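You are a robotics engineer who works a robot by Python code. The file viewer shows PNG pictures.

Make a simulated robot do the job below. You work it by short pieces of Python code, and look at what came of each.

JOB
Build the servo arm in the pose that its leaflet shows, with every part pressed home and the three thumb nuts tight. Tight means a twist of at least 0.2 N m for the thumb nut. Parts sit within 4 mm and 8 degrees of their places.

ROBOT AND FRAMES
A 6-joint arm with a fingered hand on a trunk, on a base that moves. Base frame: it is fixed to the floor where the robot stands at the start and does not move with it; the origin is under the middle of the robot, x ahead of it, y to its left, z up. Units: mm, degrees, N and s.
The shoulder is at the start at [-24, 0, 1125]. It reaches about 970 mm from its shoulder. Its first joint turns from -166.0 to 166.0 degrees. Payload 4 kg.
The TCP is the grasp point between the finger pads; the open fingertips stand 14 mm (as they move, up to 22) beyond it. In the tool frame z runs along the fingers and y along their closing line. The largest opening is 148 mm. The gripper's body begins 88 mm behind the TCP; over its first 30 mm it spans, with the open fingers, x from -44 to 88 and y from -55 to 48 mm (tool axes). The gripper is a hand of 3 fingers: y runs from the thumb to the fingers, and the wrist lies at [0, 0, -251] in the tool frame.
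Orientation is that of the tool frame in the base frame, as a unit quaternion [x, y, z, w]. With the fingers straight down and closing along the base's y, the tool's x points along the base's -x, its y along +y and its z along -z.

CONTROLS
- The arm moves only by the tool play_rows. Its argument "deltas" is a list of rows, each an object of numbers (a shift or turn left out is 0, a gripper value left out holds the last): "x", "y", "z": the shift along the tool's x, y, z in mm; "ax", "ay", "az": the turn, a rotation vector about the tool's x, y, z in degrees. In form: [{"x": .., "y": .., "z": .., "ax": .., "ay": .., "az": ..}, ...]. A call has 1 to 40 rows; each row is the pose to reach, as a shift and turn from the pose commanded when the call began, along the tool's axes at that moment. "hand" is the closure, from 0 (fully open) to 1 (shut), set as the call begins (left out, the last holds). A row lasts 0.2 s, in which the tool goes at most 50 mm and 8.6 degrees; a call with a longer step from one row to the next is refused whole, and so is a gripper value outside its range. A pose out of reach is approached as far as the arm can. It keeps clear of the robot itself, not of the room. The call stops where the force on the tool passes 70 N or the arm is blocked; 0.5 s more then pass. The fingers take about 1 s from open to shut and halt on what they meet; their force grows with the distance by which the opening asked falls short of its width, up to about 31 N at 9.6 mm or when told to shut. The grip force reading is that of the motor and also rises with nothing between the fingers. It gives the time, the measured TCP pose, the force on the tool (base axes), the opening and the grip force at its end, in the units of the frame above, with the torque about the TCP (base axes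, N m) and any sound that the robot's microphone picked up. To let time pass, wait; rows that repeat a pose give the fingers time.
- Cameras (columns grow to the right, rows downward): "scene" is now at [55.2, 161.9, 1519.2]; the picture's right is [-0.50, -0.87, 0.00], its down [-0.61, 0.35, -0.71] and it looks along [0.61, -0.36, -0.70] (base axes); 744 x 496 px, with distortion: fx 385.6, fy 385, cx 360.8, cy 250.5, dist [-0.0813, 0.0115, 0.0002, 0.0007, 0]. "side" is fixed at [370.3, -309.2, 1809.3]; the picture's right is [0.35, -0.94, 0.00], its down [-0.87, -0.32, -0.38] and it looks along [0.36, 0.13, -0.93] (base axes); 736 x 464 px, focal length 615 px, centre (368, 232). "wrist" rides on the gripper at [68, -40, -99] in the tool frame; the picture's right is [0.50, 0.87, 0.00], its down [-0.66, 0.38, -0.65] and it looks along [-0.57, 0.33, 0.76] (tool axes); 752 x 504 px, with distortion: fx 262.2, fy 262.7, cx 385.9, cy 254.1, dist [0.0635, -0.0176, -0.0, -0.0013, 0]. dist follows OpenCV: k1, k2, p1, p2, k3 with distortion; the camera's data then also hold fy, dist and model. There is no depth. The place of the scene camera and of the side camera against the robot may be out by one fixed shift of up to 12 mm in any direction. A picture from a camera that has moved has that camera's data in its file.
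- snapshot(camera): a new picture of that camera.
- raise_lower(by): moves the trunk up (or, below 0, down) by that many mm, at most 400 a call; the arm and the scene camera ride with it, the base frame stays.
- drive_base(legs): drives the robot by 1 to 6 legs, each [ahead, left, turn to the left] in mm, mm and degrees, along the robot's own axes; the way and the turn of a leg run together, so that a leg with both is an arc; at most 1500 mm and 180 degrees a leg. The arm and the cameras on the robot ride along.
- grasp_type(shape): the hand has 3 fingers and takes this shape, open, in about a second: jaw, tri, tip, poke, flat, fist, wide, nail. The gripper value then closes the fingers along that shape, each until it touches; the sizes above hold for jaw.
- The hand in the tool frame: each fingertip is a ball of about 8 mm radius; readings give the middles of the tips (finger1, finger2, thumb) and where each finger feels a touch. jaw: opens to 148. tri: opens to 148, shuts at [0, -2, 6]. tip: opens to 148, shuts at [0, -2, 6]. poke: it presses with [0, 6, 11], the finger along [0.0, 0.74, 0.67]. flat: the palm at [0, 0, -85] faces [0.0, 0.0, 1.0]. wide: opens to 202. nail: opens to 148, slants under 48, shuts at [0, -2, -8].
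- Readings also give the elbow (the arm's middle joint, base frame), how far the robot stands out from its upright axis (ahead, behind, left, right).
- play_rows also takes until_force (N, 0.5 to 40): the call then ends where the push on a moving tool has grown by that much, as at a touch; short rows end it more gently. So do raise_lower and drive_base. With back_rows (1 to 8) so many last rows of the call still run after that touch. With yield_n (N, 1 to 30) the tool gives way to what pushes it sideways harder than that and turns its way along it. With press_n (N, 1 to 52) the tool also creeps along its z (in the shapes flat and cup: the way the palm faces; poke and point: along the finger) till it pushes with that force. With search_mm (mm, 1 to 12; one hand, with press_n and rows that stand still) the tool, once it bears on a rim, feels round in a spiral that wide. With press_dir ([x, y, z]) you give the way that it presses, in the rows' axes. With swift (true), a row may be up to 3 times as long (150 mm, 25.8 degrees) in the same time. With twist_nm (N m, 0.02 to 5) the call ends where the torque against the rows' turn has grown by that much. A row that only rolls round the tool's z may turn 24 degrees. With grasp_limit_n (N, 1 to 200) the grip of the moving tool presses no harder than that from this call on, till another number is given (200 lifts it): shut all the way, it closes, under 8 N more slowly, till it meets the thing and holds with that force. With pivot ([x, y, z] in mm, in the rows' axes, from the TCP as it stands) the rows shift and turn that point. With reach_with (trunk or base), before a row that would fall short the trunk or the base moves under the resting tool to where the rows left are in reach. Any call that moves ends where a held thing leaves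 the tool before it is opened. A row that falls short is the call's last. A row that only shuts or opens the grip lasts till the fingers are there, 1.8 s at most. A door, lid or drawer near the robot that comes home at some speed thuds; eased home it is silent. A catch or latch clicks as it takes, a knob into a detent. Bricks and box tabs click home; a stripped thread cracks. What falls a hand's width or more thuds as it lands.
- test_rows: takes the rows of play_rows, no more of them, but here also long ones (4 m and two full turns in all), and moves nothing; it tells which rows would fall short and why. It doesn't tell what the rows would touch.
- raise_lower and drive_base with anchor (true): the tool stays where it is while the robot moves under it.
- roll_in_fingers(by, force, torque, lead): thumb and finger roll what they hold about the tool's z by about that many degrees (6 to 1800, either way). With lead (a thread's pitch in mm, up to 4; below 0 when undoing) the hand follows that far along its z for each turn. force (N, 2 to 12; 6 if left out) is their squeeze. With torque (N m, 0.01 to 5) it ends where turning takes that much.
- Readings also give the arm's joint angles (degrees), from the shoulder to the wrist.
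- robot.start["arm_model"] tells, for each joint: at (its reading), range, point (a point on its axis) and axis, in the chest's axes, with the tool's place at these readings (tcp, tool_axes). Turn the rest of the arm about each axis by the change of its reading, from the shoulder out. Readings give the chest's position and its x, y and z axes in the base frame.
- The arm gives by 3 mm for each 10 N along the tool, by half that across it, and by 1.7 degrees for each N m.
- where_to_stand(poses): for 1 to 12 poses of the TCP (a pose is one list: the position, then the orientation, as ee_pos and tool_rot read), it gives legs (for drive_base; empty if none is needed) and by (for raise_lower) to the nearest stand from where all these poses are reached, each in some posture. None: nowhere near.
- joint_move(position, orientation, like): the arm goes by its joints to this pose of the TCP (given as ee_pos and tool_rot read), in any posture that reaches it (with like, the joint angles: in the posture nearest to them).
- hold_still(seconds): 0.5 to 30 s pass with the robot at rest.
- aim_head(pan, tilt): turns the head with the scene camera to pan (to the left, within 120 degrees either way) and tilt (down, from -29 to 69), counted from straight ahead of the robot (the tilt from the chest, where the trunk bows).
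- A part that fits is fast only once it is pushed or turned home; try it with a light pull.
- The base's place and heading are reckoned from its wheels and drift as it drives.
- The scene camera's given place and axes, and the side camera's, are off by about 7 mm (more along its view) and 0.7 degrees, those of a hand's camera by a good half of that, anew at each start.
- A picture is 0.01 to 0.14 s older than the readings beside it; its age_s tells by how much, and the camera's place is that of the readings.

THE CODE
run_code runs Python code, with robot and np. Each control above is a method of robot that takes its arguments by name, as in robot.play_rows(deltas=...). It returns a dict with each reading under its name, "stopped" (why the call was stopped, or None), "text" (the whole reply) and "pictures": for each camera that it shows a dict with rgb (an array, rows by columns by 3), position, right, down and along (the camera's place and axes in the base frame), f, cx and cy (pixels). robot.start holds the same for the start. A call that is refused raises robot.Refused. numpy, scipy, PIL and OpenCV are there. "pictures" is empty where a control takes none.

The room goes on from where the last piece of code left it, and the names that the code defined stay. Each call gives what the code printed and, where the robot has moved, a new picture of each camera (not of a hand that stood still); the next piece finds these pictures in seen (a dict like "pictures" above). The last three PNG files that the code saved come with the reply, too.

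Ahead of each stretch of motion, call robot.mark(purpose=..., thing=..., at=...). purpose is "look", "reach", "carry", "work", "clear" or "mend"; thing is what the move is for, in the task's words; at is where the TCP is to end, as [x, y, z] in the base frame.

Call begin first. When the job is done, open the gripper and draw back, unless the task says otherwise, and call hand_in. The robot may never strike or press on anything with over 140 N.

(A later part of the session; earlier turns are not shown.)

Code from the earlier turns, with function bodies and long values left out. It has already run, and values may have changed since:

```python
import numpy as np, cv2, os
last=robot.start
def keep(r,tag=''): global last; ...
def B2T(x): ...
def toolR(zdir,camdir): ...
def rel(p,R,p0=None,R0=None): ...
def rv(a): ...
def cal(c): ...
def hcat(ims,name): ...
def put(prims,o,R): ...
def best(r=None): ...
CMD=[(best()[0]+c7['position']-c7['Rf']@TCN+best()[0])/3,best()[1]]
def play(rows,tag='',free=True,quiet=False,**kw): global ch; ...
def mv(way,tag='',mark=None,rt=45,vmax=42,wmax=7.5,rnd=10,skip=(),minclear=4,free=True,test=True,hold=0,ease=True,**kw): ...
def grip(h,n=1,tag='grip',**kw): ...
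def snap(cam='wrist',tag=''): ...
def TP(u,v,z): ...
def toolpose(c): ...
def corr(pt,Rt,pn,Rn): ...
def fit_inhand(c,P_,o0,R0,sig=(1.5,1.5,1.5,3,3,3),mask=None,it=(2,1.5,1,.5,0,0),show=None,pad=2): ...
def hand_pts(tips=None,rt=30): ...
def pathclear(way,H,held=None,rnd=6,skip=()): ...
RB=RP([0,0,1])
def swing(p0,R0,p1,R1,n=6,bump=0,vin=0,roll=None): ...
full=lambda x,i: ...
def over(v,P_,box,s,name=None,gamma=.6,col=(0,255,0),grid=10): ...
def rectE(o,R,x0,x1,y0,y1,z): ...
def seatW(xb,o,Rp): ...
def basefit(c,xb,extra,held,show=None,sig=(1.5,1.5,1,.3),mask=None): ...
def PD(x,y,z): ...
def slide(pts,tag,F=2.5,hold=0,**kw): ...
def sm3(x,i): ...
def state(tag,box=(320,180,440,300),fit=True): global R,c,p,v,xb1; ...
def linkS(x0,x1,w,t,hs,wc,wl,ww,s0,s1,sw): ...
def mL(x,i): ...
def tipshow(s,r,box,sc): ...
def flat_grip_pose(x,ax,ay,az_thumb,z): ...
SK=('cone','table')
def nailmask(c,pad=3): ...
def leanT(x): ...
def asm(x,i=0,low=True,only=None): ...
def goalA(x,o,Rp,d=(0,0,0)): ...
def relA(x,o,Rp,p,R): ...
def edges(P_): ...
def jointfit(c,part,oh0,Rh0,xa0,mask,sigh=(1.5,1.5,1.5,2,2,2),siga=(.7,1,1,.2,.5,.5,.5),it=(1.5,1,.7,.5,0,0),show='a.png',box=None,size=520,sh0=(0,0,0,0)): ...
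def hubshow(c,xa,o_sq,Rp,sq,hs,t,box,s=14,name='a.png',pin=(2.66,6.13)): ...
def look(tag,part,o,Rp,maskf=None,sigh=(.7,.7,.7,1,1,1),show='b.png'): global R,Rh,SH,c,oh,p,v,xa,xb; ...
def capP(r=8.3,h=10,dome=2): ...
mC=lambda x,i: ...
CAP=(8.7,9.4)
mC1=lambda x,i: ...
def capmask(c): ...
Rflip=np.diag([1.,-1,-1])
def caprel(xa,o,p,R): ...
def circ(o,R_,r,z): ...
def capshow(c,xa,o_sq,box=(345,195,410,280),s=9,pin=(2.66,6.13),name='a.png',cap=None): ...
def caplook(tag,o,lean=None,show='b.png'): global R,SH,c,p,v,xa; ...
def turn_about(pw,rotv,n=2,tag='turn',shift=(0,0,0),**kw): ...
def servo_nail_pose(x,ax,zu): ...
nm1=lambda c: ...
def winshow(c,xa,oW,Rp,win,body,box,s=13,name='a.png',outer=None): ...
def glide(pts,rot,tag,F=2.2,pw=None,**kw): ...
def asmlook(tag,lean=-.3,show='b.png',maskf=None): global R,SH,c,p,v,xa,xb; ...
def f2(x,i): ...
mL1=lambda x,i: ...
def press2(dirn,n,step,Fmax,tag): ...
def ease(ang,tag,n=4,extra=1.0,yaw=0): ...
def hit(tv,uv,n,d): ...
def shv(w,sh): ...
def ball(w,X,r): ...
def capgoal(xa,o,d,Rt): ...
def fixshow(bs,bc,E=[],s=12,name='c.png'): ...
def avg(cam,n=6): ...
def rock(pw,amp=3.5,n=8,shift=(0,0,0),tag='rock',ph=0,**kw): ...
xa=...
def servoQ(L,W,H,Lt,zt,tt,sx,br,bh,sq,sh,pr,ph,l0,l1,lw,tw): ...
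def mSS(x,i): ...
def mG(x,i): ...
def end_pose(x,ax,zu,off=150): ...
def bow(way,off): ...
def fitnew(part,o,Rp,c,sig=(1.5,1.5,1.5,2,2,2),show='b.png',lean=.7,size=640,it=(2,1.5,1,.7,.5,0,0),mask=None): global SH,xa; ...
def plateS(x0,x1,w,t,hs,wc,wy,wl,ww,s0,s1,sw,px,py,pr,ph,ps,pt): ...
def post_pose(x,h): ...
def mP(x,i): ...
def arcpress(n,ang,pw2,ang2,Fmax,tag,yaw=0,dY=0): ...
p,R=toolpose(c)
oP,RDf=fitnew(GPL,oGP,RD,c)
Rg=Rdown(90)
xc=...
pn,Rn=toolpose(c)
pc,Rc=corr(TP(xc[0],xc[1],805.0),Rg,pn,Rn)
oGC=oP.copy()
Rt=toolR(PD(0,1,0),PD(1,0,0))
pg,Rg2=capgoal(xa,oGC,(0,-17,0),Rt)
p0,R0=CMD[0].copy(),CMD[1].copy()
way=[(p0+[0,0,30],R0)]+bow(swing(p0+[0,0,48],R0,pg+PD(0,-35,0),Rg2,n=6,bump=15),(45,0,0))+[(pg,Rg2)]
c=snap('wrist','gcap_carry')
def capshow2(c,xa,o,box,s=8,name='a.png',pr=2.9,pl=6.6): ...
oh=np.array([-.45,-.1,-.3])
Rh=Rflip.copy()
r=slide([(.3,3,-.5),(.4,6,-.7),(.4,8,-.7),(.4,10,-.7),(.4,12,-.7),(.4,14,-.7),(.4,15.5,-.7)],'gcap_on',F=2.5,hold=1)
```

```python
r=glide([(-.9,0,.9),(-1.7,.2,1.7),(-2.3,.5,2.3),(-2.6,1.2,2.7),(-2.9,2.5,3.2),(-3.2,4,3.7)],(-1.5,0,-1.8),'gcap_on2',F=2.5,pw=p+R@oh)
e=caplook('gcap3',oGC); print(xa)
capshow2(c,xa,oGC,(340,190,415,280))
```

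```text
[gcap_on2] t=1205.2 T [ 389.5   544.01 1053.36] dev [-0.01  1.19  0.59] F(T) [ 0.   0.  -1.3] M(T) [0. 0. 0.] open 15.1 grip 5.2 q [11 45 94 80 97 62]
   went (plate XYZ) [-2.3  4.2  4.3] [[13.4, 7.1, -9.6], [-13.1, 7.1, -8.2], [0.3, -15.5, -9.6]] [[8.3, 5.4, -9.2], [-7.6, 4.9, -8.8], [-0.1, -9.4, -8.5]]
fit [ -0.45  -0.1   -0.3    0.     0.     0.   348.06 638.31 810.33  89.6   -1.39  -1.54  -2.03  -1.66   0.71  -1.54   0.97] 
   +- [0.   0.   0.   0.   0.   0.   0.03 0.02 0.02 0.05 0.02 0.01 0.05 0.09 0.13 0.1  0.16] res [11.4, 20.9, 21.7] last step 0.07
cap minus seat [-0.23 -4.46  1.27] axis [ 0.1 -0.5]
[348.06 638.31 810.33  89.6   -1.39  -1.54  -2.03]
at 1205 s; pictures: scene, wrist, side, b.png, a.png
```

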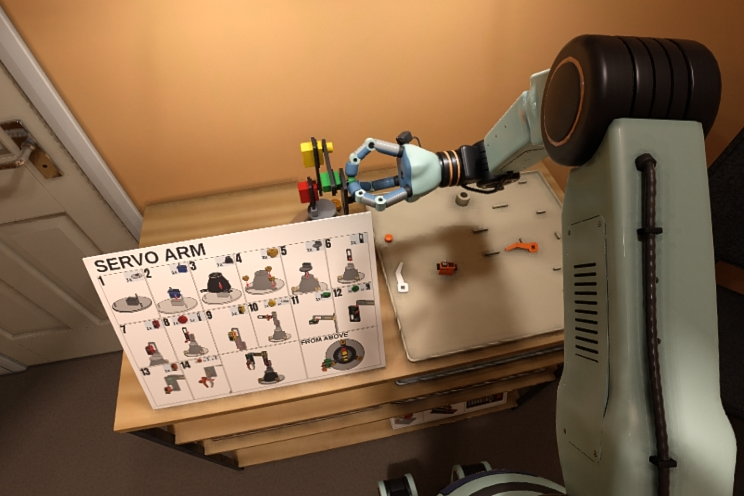

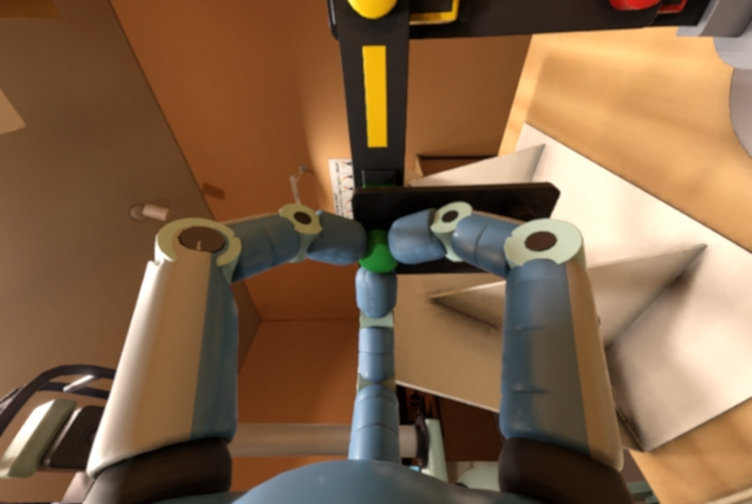

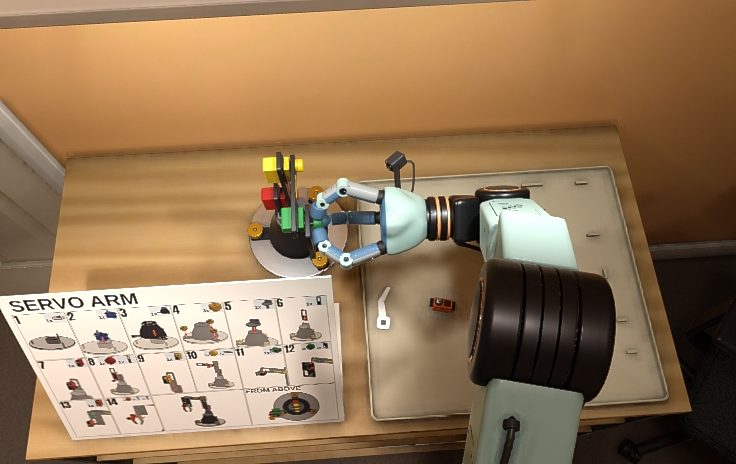

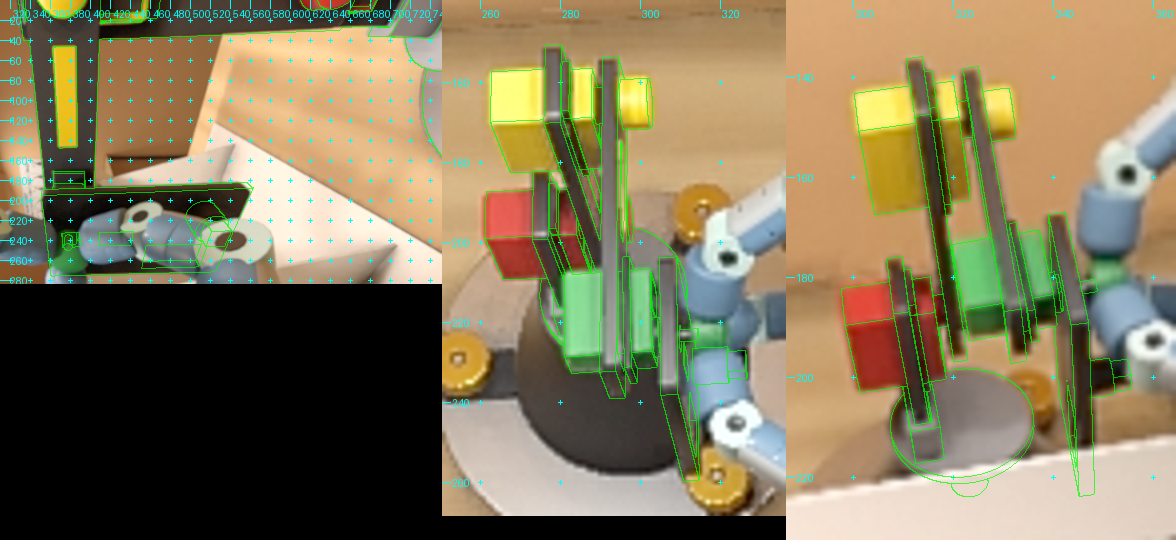

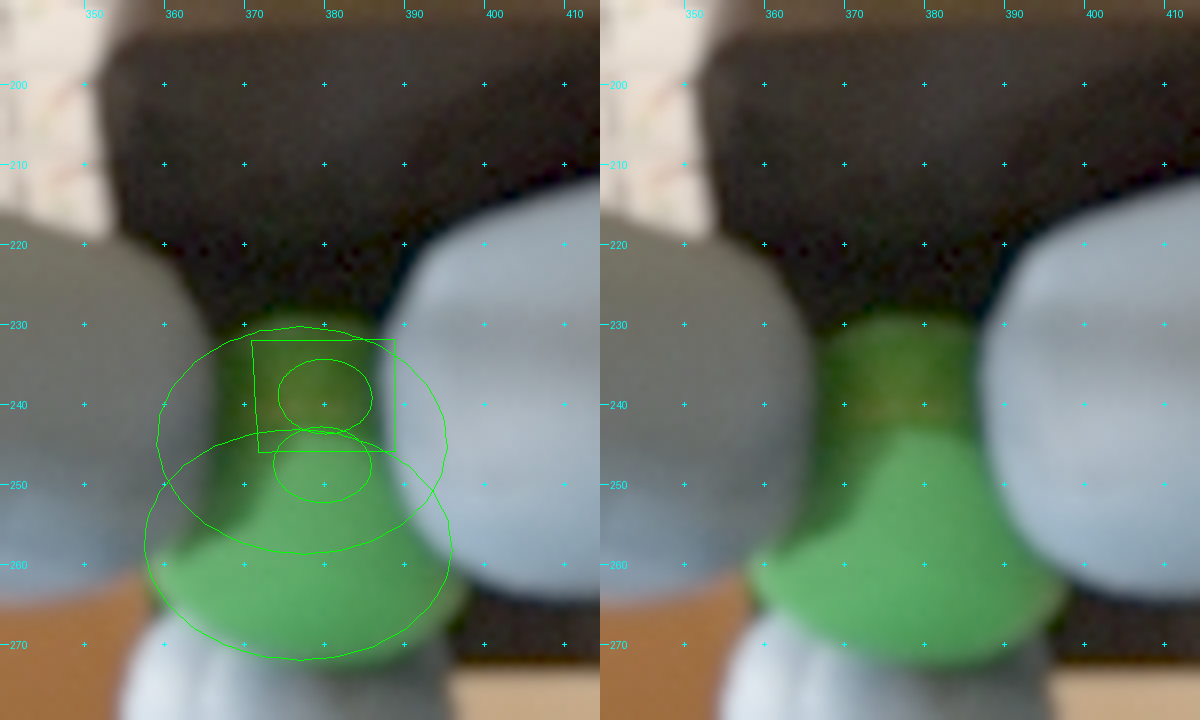

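```python
r=glide([(0,1.2,-.7),(-.1,2.6,-.7),(-.2,4,-.5),(-.4,5.5,-.2),(-.6,7,.1),(-.7,8.5,.4)],(-1.3,0,-.3),'gcap_on3',F=2.5,pw=p+R@oh)
if 'heard' not in r: r=press2(PD(-.1,1,.33),6,1.1,2.8,'gcap_press'); print(r['fingertips'],r.get('touch'))
e=caplook('gcap4',oGC,lean=-3.8); print(xa)
capshow2(c,xa,oGC,(340,190,415,280))
fixshow((288,205,316,237),(322,165,350,197),[circ(p+R@oh,R@Rh,8.7,z) for z in (0,9.4)])
```

```text
[gcap_on3] t=1206.8 T [ 381.67  542.15 1053.28] dev [0.65 0.04 0.12] F(T) [ 0.8  1.2 -0.9] M(T) [0.01 0.   0.  ] open 15.2 grip 4.9 q [10 44 95 80 95 63]
   went (plate XYZ) [-1.9  7.8 -0.1] [[13.4, 7.1, -9.6], [-13.1, 7.1, -8.2], [0.3, -15.5, -9.6]] [[8.7, 5.9, -9.1], [-7.6, 4.6, -9.3], [-0.3, -8.6, -9.6]]
went 0.9 F 1.0 [ 0.8  0.5 -0.4] [ 0.8  0.5 -0.4]  
went 3.6 F 1.4 [ 1.1  0.5 -0.6] [ 1.1  0.5 -0.6]  
went 3.4 F 1.8 [1.8 0.1 0. ] [1.8 0.1 0. ]  
went 5.1 F 1.9 [ 1.5  0.8 -0.9] [ 1.5  0.8 -0.9]  
went 5.5 F 2.0 [ 1.6  0.5 -1.2] [ 1.6  0.5 -1.2]  
went 6.6 F 2.9 [ 2.6  0.8 -0.9] [ 2.6  0.8 -0.9]  
[[13.4, 7.1, -9.6], [-13.2, 7.1, -8.8], [-0.5, -15.8, -8.6]] [[8.6, 4.7, -9.4], [-7.5, 5.0, -7.0], [0.9, -9.4, -8.6]]
fit [ -0.45  -0.1   -0.3    0.     0.     0.   347.87 637.8  810.59  89.8   -4.4   -2.03  -2.25  -2.07   0.47  -2.23   0.96] 
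   +- [0.   0.   0.   0.   0.   0.   0.04 0.02 0.02 0.05 0.02 0.01 0.04 0.1  0.16 0.11 0.18] res [10.7, 24.8, 22.0] last step 0.12
cap minus seat [-0.28  0.94  1.03] axis [-0.3 -2.1]
[347.87 637.8  810.59  89.8   -4.4   -2.03  -2.25]
at 1211 s; pictures: scene, wrist, side, b.png, a.png, c.png
```

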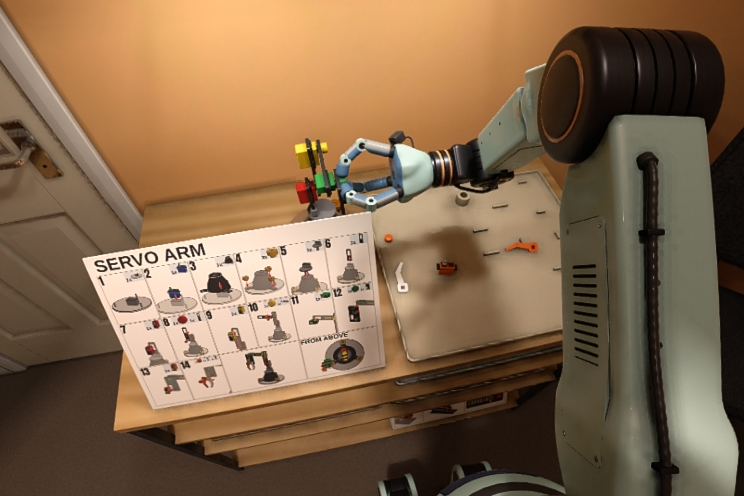

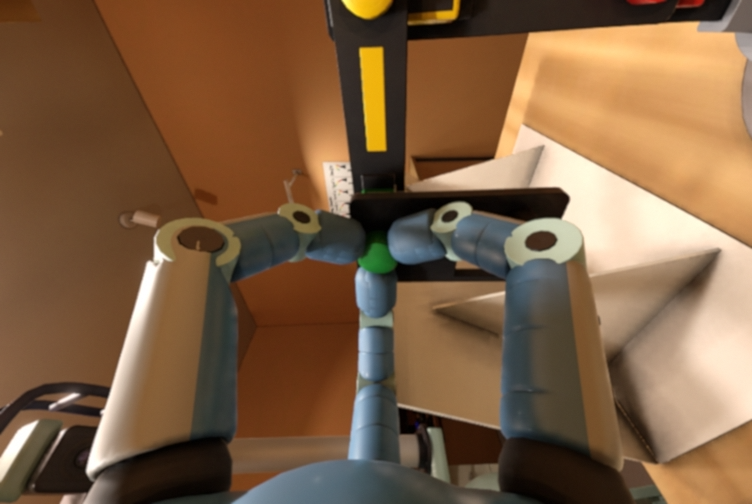

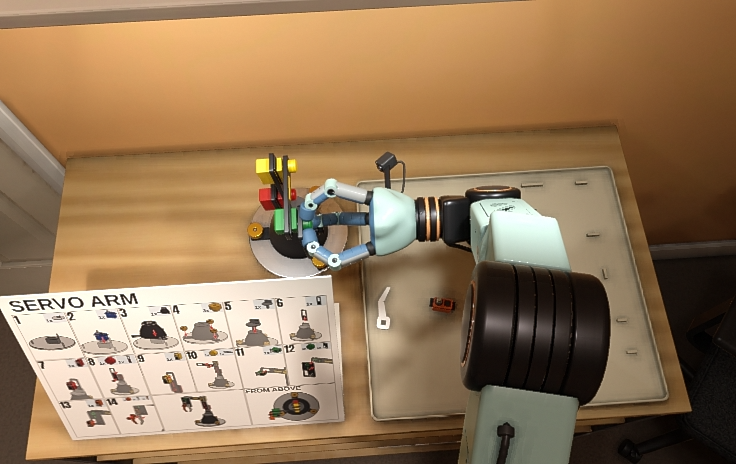

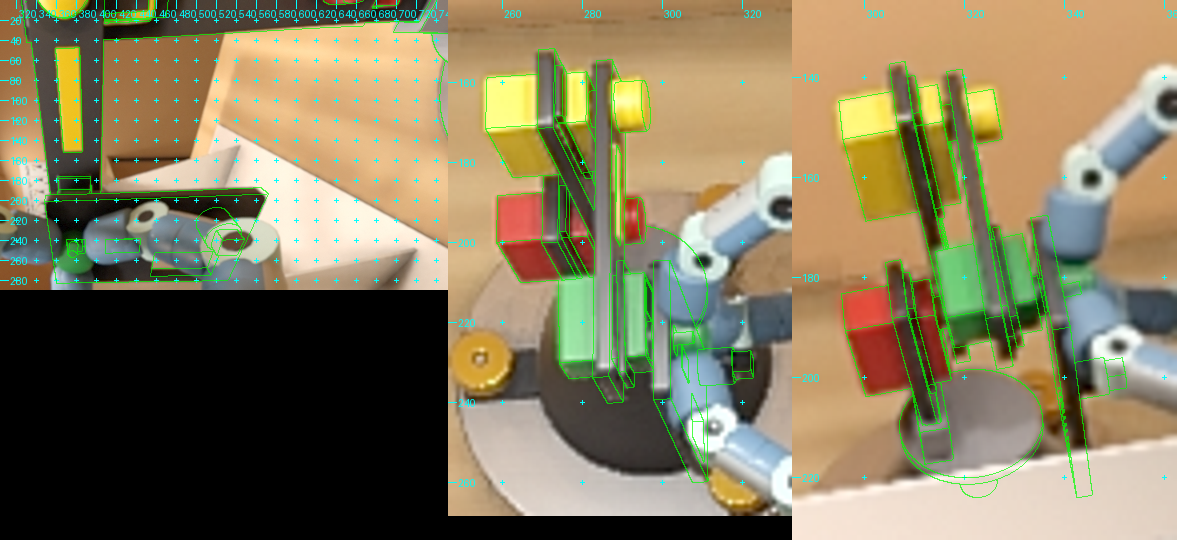

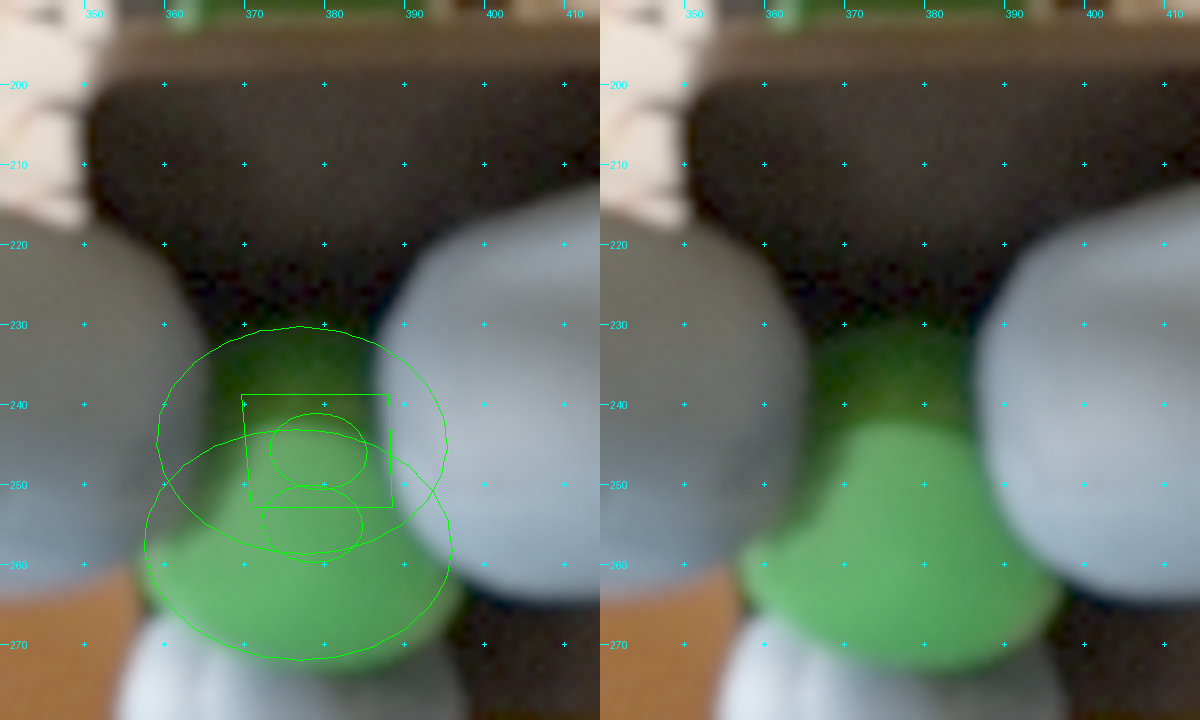

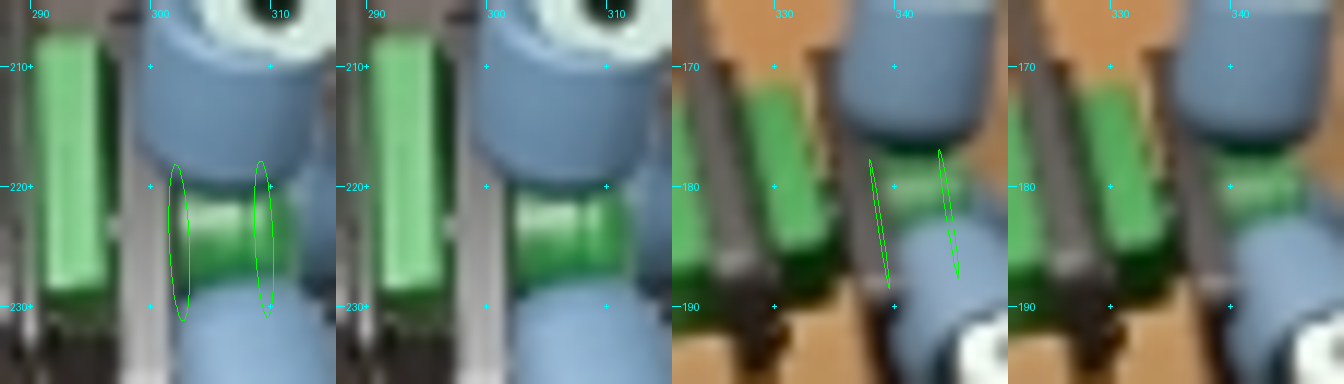

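```python
r=press2(PD(.5,.25,-.8),3,1.0,9,'gcap_centre'); print(r['fingertips'],r.get('touch'))
e=caplook('gcap5',oGC); print(xa)
```

```text
went 0.2 F 0.2 [ 2.6  0.7 -0.2] [ 2.6  0.7 -0.2]  
went 1.0 F 1.3 [3.9 0.7 0.9] [3.9 0.7 0.9]  
went 1.2 F 3.2 [ 4.2 -1.1  2. ] [ 4.2 -1.1  2. ]  
[[12.0, 7.5, -9.5], [-13.0, 6.6, -9.0], [-0.1, -14.4, -7.9]] [[8.1, 4.0, -8.6], [-9.3, 4.0, -5.9], [0.0, -9.4, -8.9]]
fit [ -0.45  -0.1   -0.3    0.     0.     0.   347.62 637.67 810.37  89.48  -4.91  -1.94  -1.42  -1.33   0.13  -1.58   0.55] 
   +- [0.   0.   0.   0.   0.   0.   0.03 0.02 0.01 0.04 0.02 0.01 0.04 0.09 0.14 0.11 0.17] res [11.4, 24.2, 21.6] last step 0.06
cap minus seat [ 0.03  0.78 -0.13] axis [-0.8 -2.7]
[347.62 637.67 810.37  89.48  -4.91  -1.94  -1.42]
at 1213 s; pictures: scene, wrist, side, b.png
```

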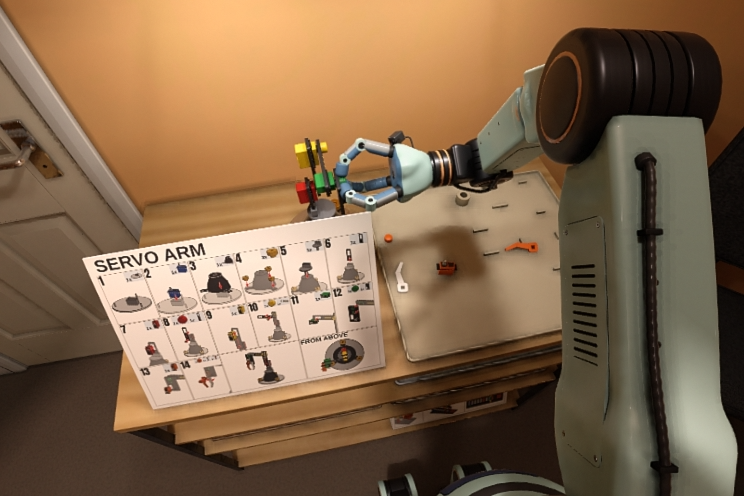

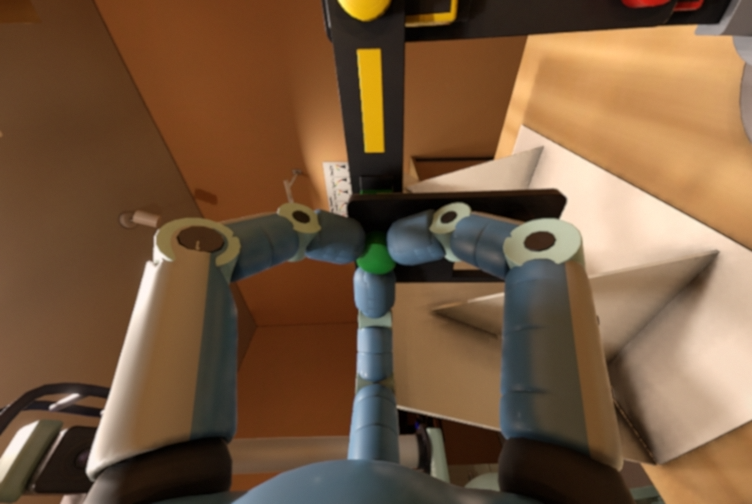

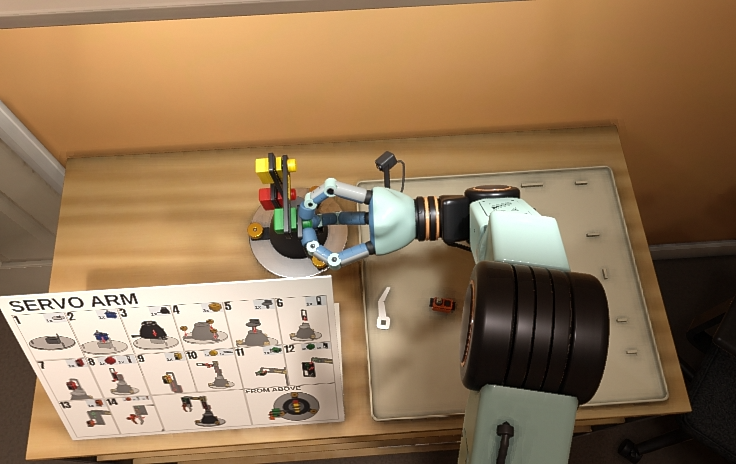

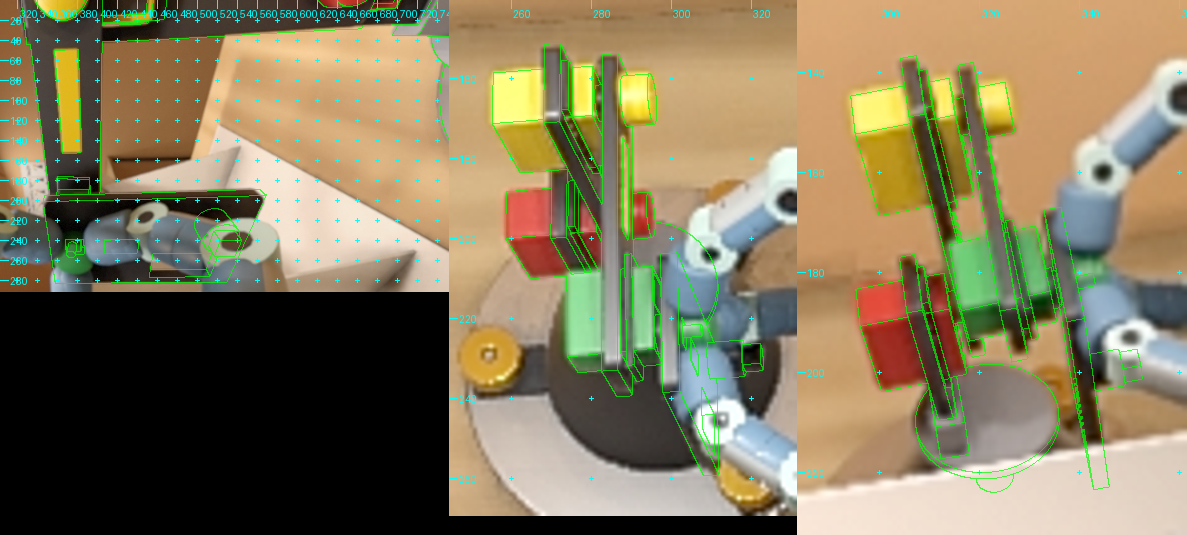

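```python
r=ease(5.2,'gcap_ease',n=5,extra=1.2,yaw=1.0); print(r.get('heard'))
r=grip(.85,2,tag='gcap_open'); print(r.get('heard'))
r=slide([(0,-2,0),(0,-6,0),(0,-11,0),(0,-16,0)],'gcap_back',F=None); print(r.get('heard'))
c=snap('wrist','gcap6'); v=cal(c); p,R=toolpose(c); xa[4]=.7
oC_,RC_=fitnew(capP(*CAP),oGC,RB,c,sig=(1,1,1,3,3,.01))
oo,R_=leanT(xa); E=[circ(oo+R_@oGC,R_@RB,8.7,z) for z in (0,9.4)]
ca=dict(c); ca['rgb']=avg('wrist',4); va=cal(ca)
hcat([over(va,E,(340,190,412,270),9,gamma=.5),over(va,[],(340,190,412,270),9,gamma=.5)],'a.png')
fixshow((304,205,332,237),(334,165,362,197),E); print('TCP minus seat',(R_.T@(p-oo)-oGC).round(1))
```

```text
[gcap_ease] t=1213.9 T [ 390.47  543.86 1049.14] dev [0.19 0.01 0.82] F(T) [ 0.5 -0.9  1.8] M(T) [0. 0. 0.] open 15.6 grip 5.0 q [ 11  48  92  82 100  62]
None
[gcap_open] t=1215.0 T [ 389.66  544.16 1049.05] dev [-0.61  0.31  0.73] F(T) [ 0.5 -0.7 -0.2] M(T) [-0.04 -0.    0.  ] open 21.0 grip 0.0 q [ 11  48  92  82 100  62]
   meanF(T) [ 0.41 -0.32  0.45]
   tips [[16.0, 7.2, -9.7], [-16.0, 8.1, -8.8], [-0.4, -18.2, -8.3]] touch None
None
[gcap_back] t=1216.1 T [ 407.    544.29 1048.61] dev [0.73 0.42 0.28] F(T) [ 0.5 -0.3 -1. ] M(T) [0.01 0.   0.03] open 22.3 grip 0.1 q [ 12  48  91  80 102  62]
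   went (plate XYZ) [  0.1 -17.3  -0.4]
None
fit [-87.92 -45.04 244.01   3.5    1.7   -0.   347.96 637.72 809.67  89.73   0.68  -1.79  -0.76  -1.37  -0.41  -1.44  -0.15] 
   +- [0.19 0.24 0.09 0.56 2.73 0.01 0.03 0.02 0.02 0.05 0.02 0.01 0.05 0.08 0.12 0.1  0.14] res [11.5, 19.4, 21.1] last step 1.5
seat [-87.92 -45.04 244.01] nominal [-87.88 -44.59 242.99] turn [ 3.5  1.7 -0. ]
TCP minus seat [  0.8 -13.7  -0.3]
at 1216 s; pictures: scene, wrist, side, b.png, a.png, c.png
```

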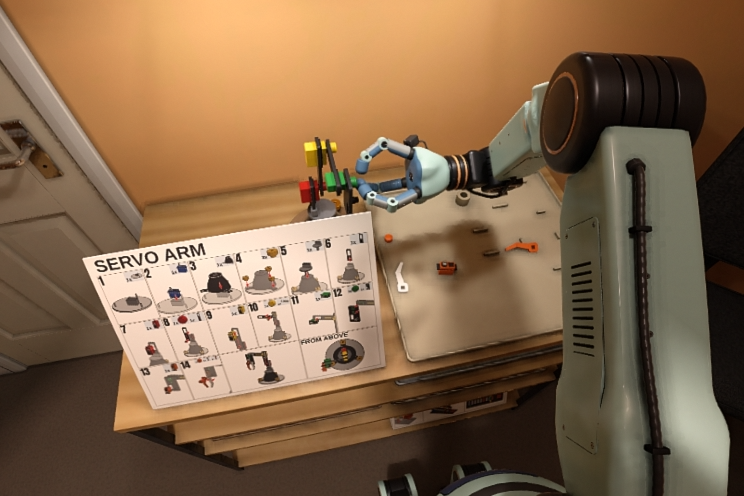

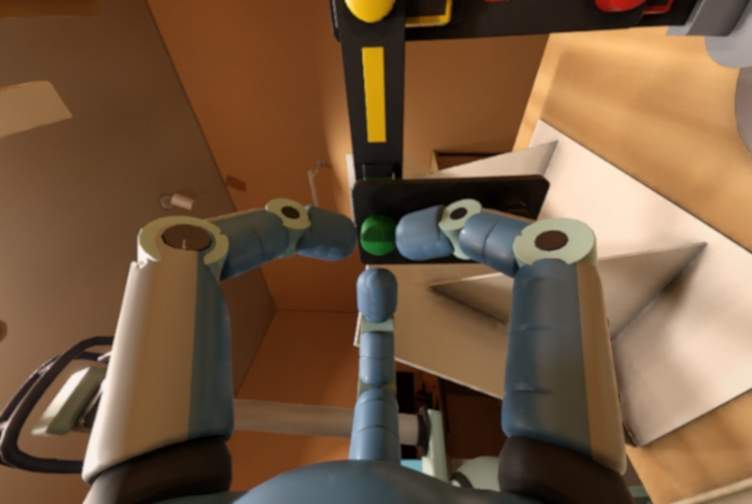

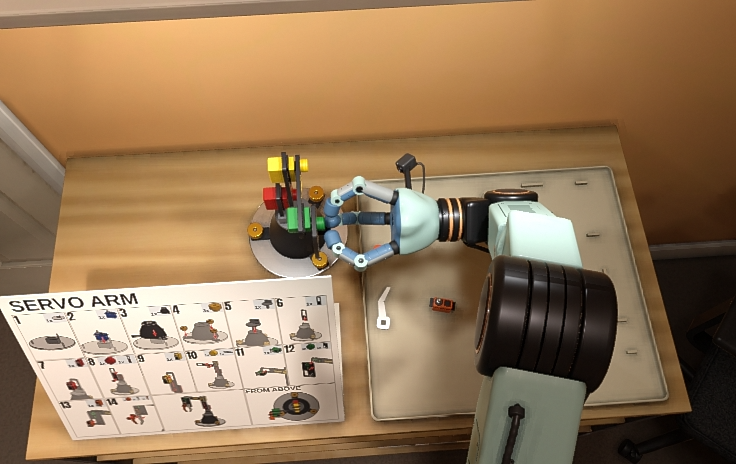

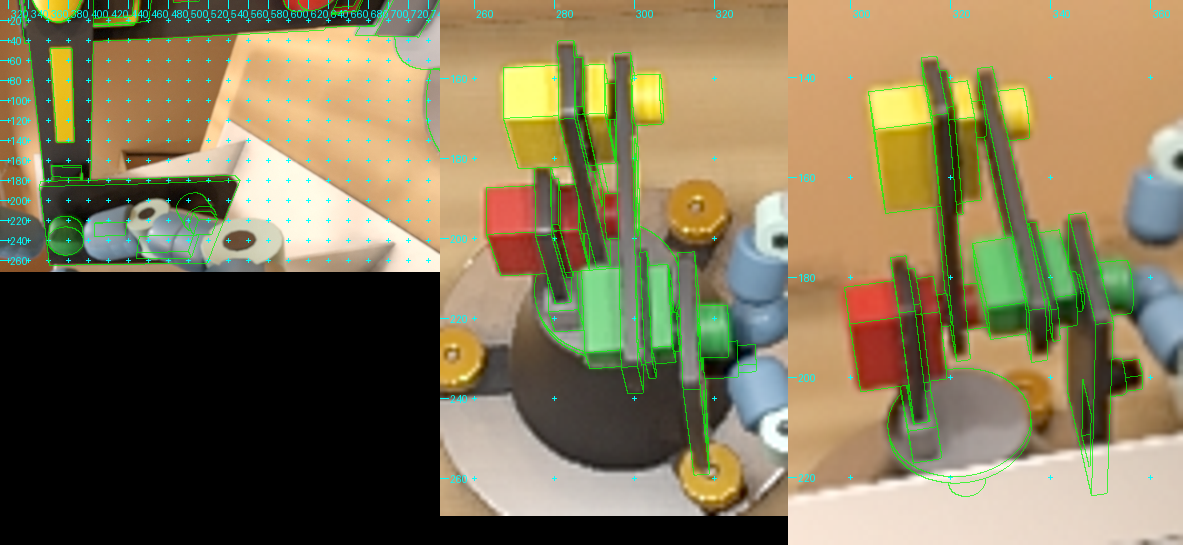

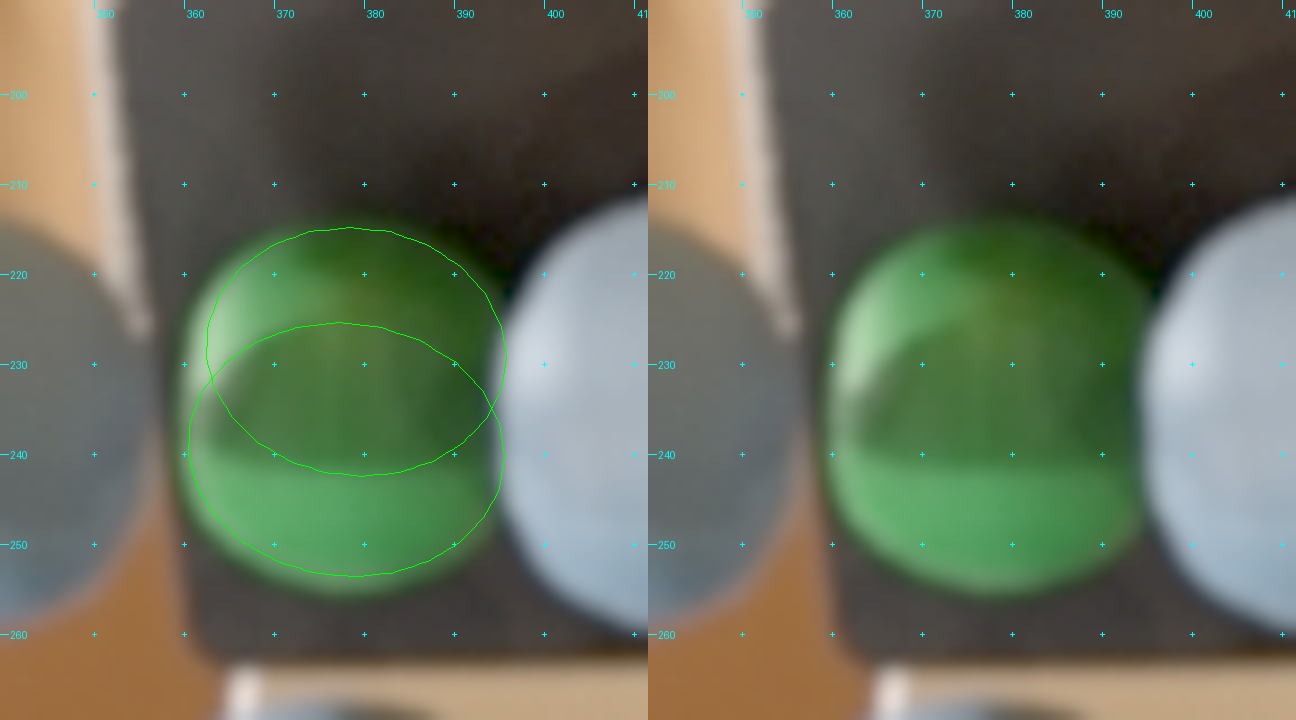

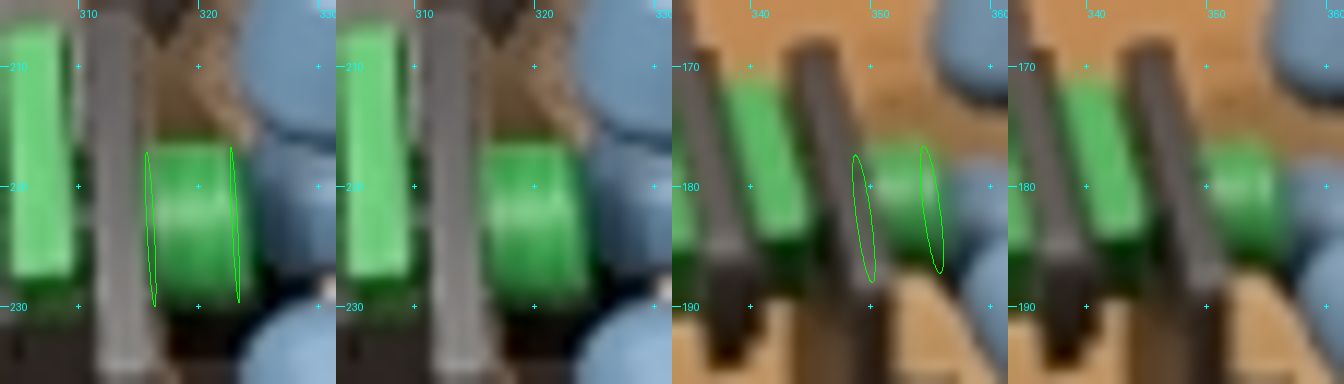

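```python
r=grip(1.0,2,tag='gcap_shut')
r=glide([(-.6,2,.6),(-.8,4,1.0),(-1.0,6,1.6),(-1.3,8,2.3),(-1.6,10,3.0),(-1.9,12,3.7),(-2.2,14,4.4),(-2.5,16,5.1)],(-4.5,0,-1.2),'gcap_top',F=2.8)
if 'heard' not in r: r=press2(PD(-.15,1,.35),9,1.1,4.3,'gcap_press'); print(r['fingertips'],r.get('touch'))
c=snap('wrist','gcap7'); v=cal(c); p,R=toolpose(c)
oC_,RC_=fitnew(capP(*CAP),oGC,RB,c,sig=(.01,)*6,lean=-5)
oo,R_=leanT(xa); E=[circ(oo+R_@oGC,R_@RB,8.7,z) for z in (0,9.4)]; fixshow((288,205,316,237),(322,165,350,197),E); print('TCP minus seat',(R_.T@(p-oo)-oGC).round(1))
```

```text
[gcap_shut] t=1217.6 T [ 406.2   544.14 1048.62] dev [-0.08  0.27  0.29] F(T) [-1.  -0.7  0.3] M(T) [-0.01  0.04 -0.01] open 0.0 grip 4.5 q [ 12  48  91  80 102  62]
   meanF(T) [ 0.01  0.1  -0.03]
   tips [[5.9, 3.1, -6.8], [-7.2, 4.5, -7.3], [-0.5, -6.9, -7.9]] touch None
[gcap_top] t=1219.7 T [ 390.9   542.02 1054.27] dev [0.62 0.67 0.85] F(T) [2.1 0.  1.4] M(T) [-0.02  0.01 -0.02] open 0.0 grip 4.7 q [11 44 95 80 97 62]
   went (plate XYZ) [-2.1 15.3  5.7] [[5.9, 3.1, -6.8], [-7.2, 4.5, -7.3], [-0.5, -6.9, -7.9]] None
went 0.7 F 1.9 [ 2.  -0.3  0. ] [ 2.  -0.3  0. ]  
went 1.3 F 2.3 [2.3 0.  0. ] [2.3 0.  0. ]  
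went 3.6 F 2.4 [2.7 0.5 1. ] [2.7 0.5 1. ]  
went 4.0 F 2.9 [2.8 1.  0.1] [2.8 1.  0.1]  
went 4.4 F 3.8 [ 3.5  0.7 -0.5] [ 3.5  0.7 -0.5]  
went 7.4 F 4.4 [ 4.4 -0.2 -0.1] [ 4.4 -0.2 -0.1]  
[[5.9, 3.1, -6.8], [-7.2, 4.5, -7.3], [-0.5, -6.9, -7.9]] None
fit [-87.88 -44.59 242.99  -0.     0.    -0.   347.83 637.19 810.3   89.04  -5.71  -2.    -1.32  -1.36  -0.03  -1.96   0.28] 
   +- [0.01 0.01 0.01 0.01 0.01 0.01 0.04 0.02 0.02 0.05 0.02 0.01 0.05 0.09 0.14 0.11 0.14] res [13.1, 23.1, 21.4] last step 0.07
seat [-87.88 -44.59 242.99] nominal [-87.88 -44.59 242.99] turn [-0.  0. -0.]
TCP minus seat [ -1.2 -11.1  -0.2]
at 1223 s; pictures: scene, wrist, side, b.png, c.png
```

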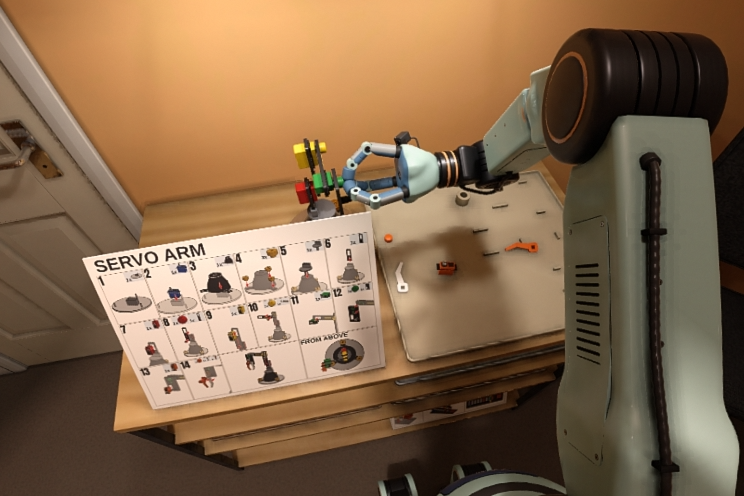

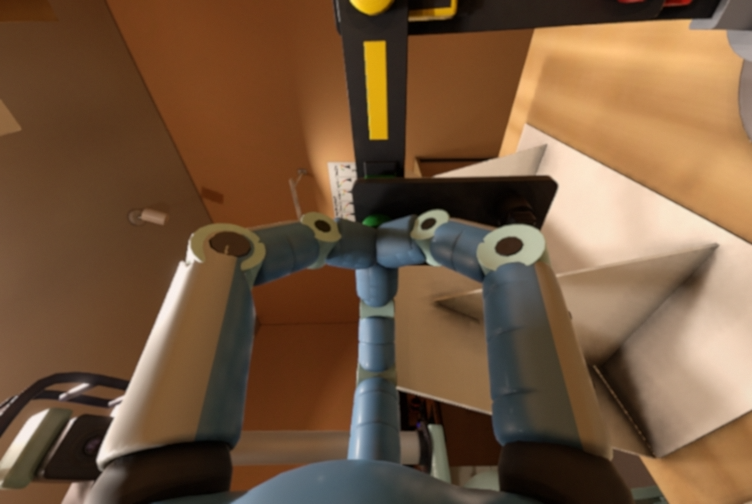

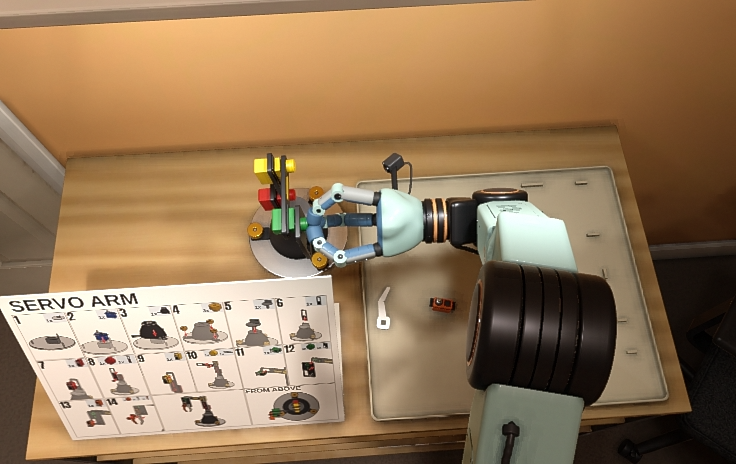

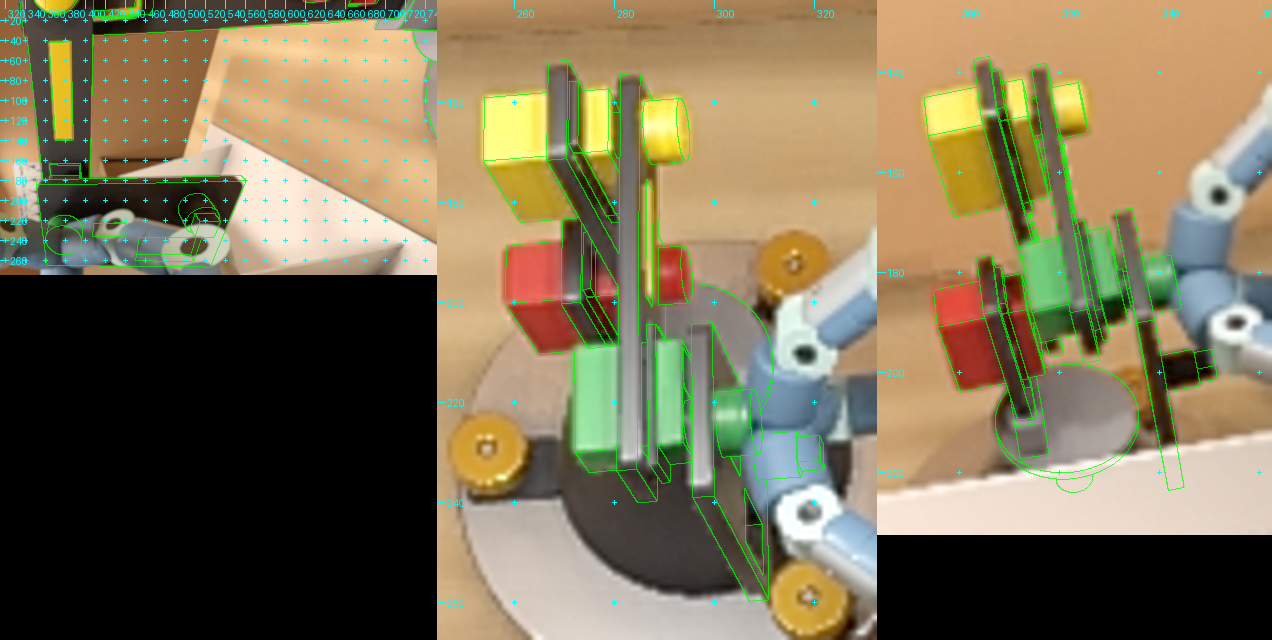

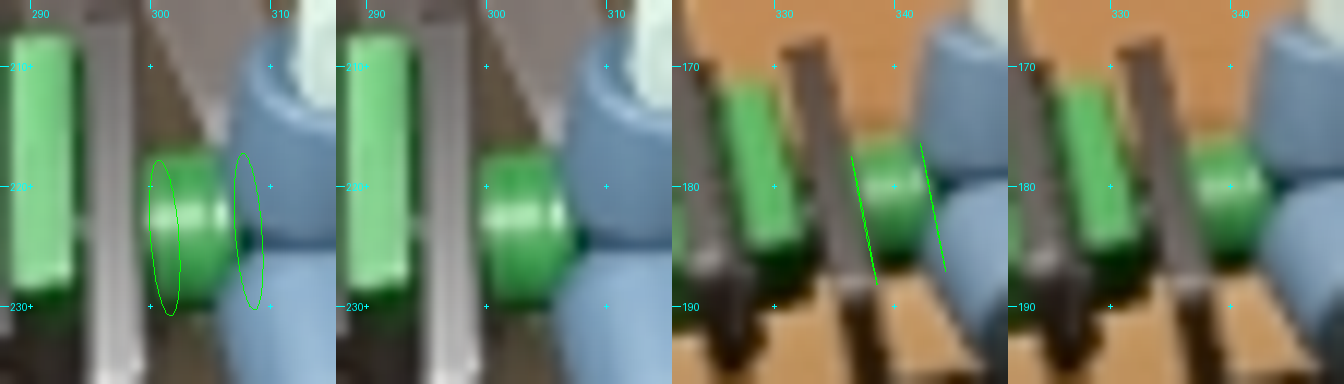

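```python
r=keep(robot.hold_still(seconds=1.2),'gcap_hold'); print(r.get('heard'),B2T(r['wrist_force']).round(1),r.get('mean force'))
if 'heard' not in r:
    for k in range(6):
        r=play([rel(CMD[0]+PD(.15,-1,-.35)*3.5,CMD[1],*CMD)],'gcap_ease',free=False,quiet=True); print(B2T(best()[0]).round(1),B2T(r['wrist_force']).round(1),r.get('heard'))
        if 'heard' in r or B2T(r['wrist_force'])[0]<.9: break
```

```text
None [ 4.4  0.2 -0.2] [2.08, -3.65, -0.38]
[ 387.2  540.5 1055.1] [ 2.3 -0.6 -1. ] None
[ 390.5  542.  1053.8] [ 0.8 -0.8  0.8] None
at 1226 s; pictures: scene, wrist, side
```

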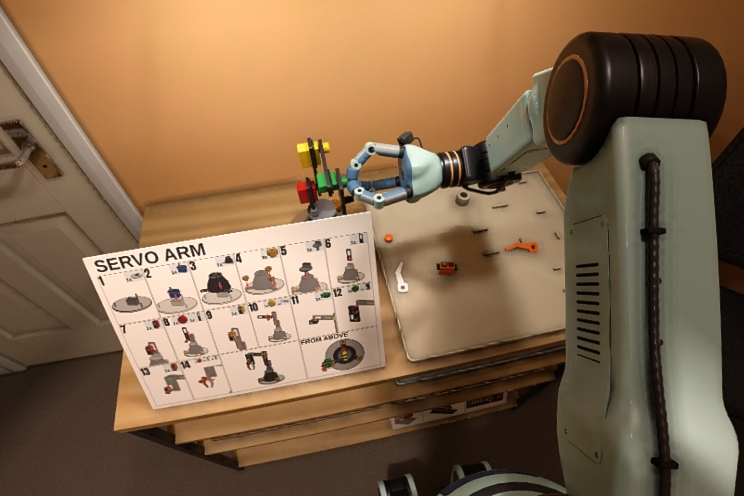

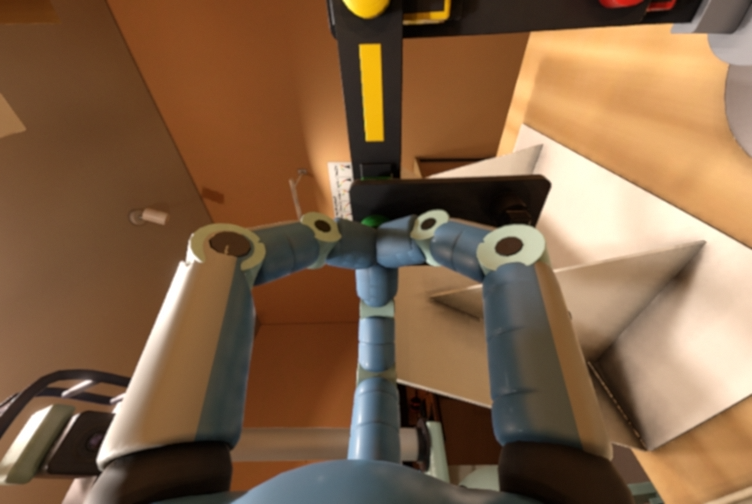

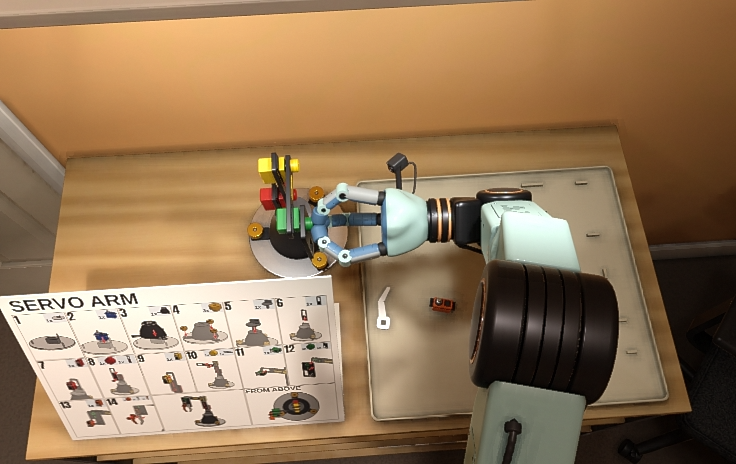

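```python
for k in range(5):
    r=play([rel(CMD[0]+PD(.1,-1,-.35)*3.5,rv(PD(.9,0,.2))@CMD[1],*CMD)],'gcap_ease',free=False,quiet=True); print(B2T(best()[0]).round(1),B2T(r['wrist_force']).round(1),r.get('heard'))
    if 'heard' in r or B2T(best()[0])[0]>405: break
c=snap('wrist','gcap8'); v=cal(c); p,R=toolpose(c)
oC_,RC_=fitnew(capP(*CAP),oGC,RB,c,sig=(1,1,1,3,.01,3),lean=.5)
oo,R_=leanT(xa); E=[circ(oo+R_@oGC,R_@RB,8.7,z) for z in (0,9.4)]; fixshow((304,205,332,237),(334,165,362,197),E); print('TCP minus seat',(R_.T@(p-oo)-oGC).round(1))
```

```text
[ 394.   542.2 1052.3] [ 0.2  0.5 -0.7] None
[ 397.6  542.3 1050.5] [ 0.5 -0.  -0.7] None
[ 400.9  542.3 1048.7] [-0.8  0.  -0.8] None
[ 404.8  543.  1048.3] [-0.1  0.   0.1] snap
fit [-90.22 -47.41 242.22   0.05   0.    -1.54 347.84 637.14 810.53  89.5    0.68  -1.74  -0.84  -1.32  -0.2   -1.38   0.32] 
   +- [0.42 0.41 0.56 1.91 0.01 1.98 0.03 0.02 0.02 0.05 0.02 0.01 0.05 0.07 0.12 0.1  0.15] res [11.4, 19.7, 21.4] last step 1.88
seat [-90.22 -47.41 242.22] nominal [-87.88 -44.59 242.99] turn [ 0.   0.  -1.5]
TCP minus seat [  0.  -12.5  -1.3]
at 1228 s; pictures: scene, wrist, side, b.png, c.png
```

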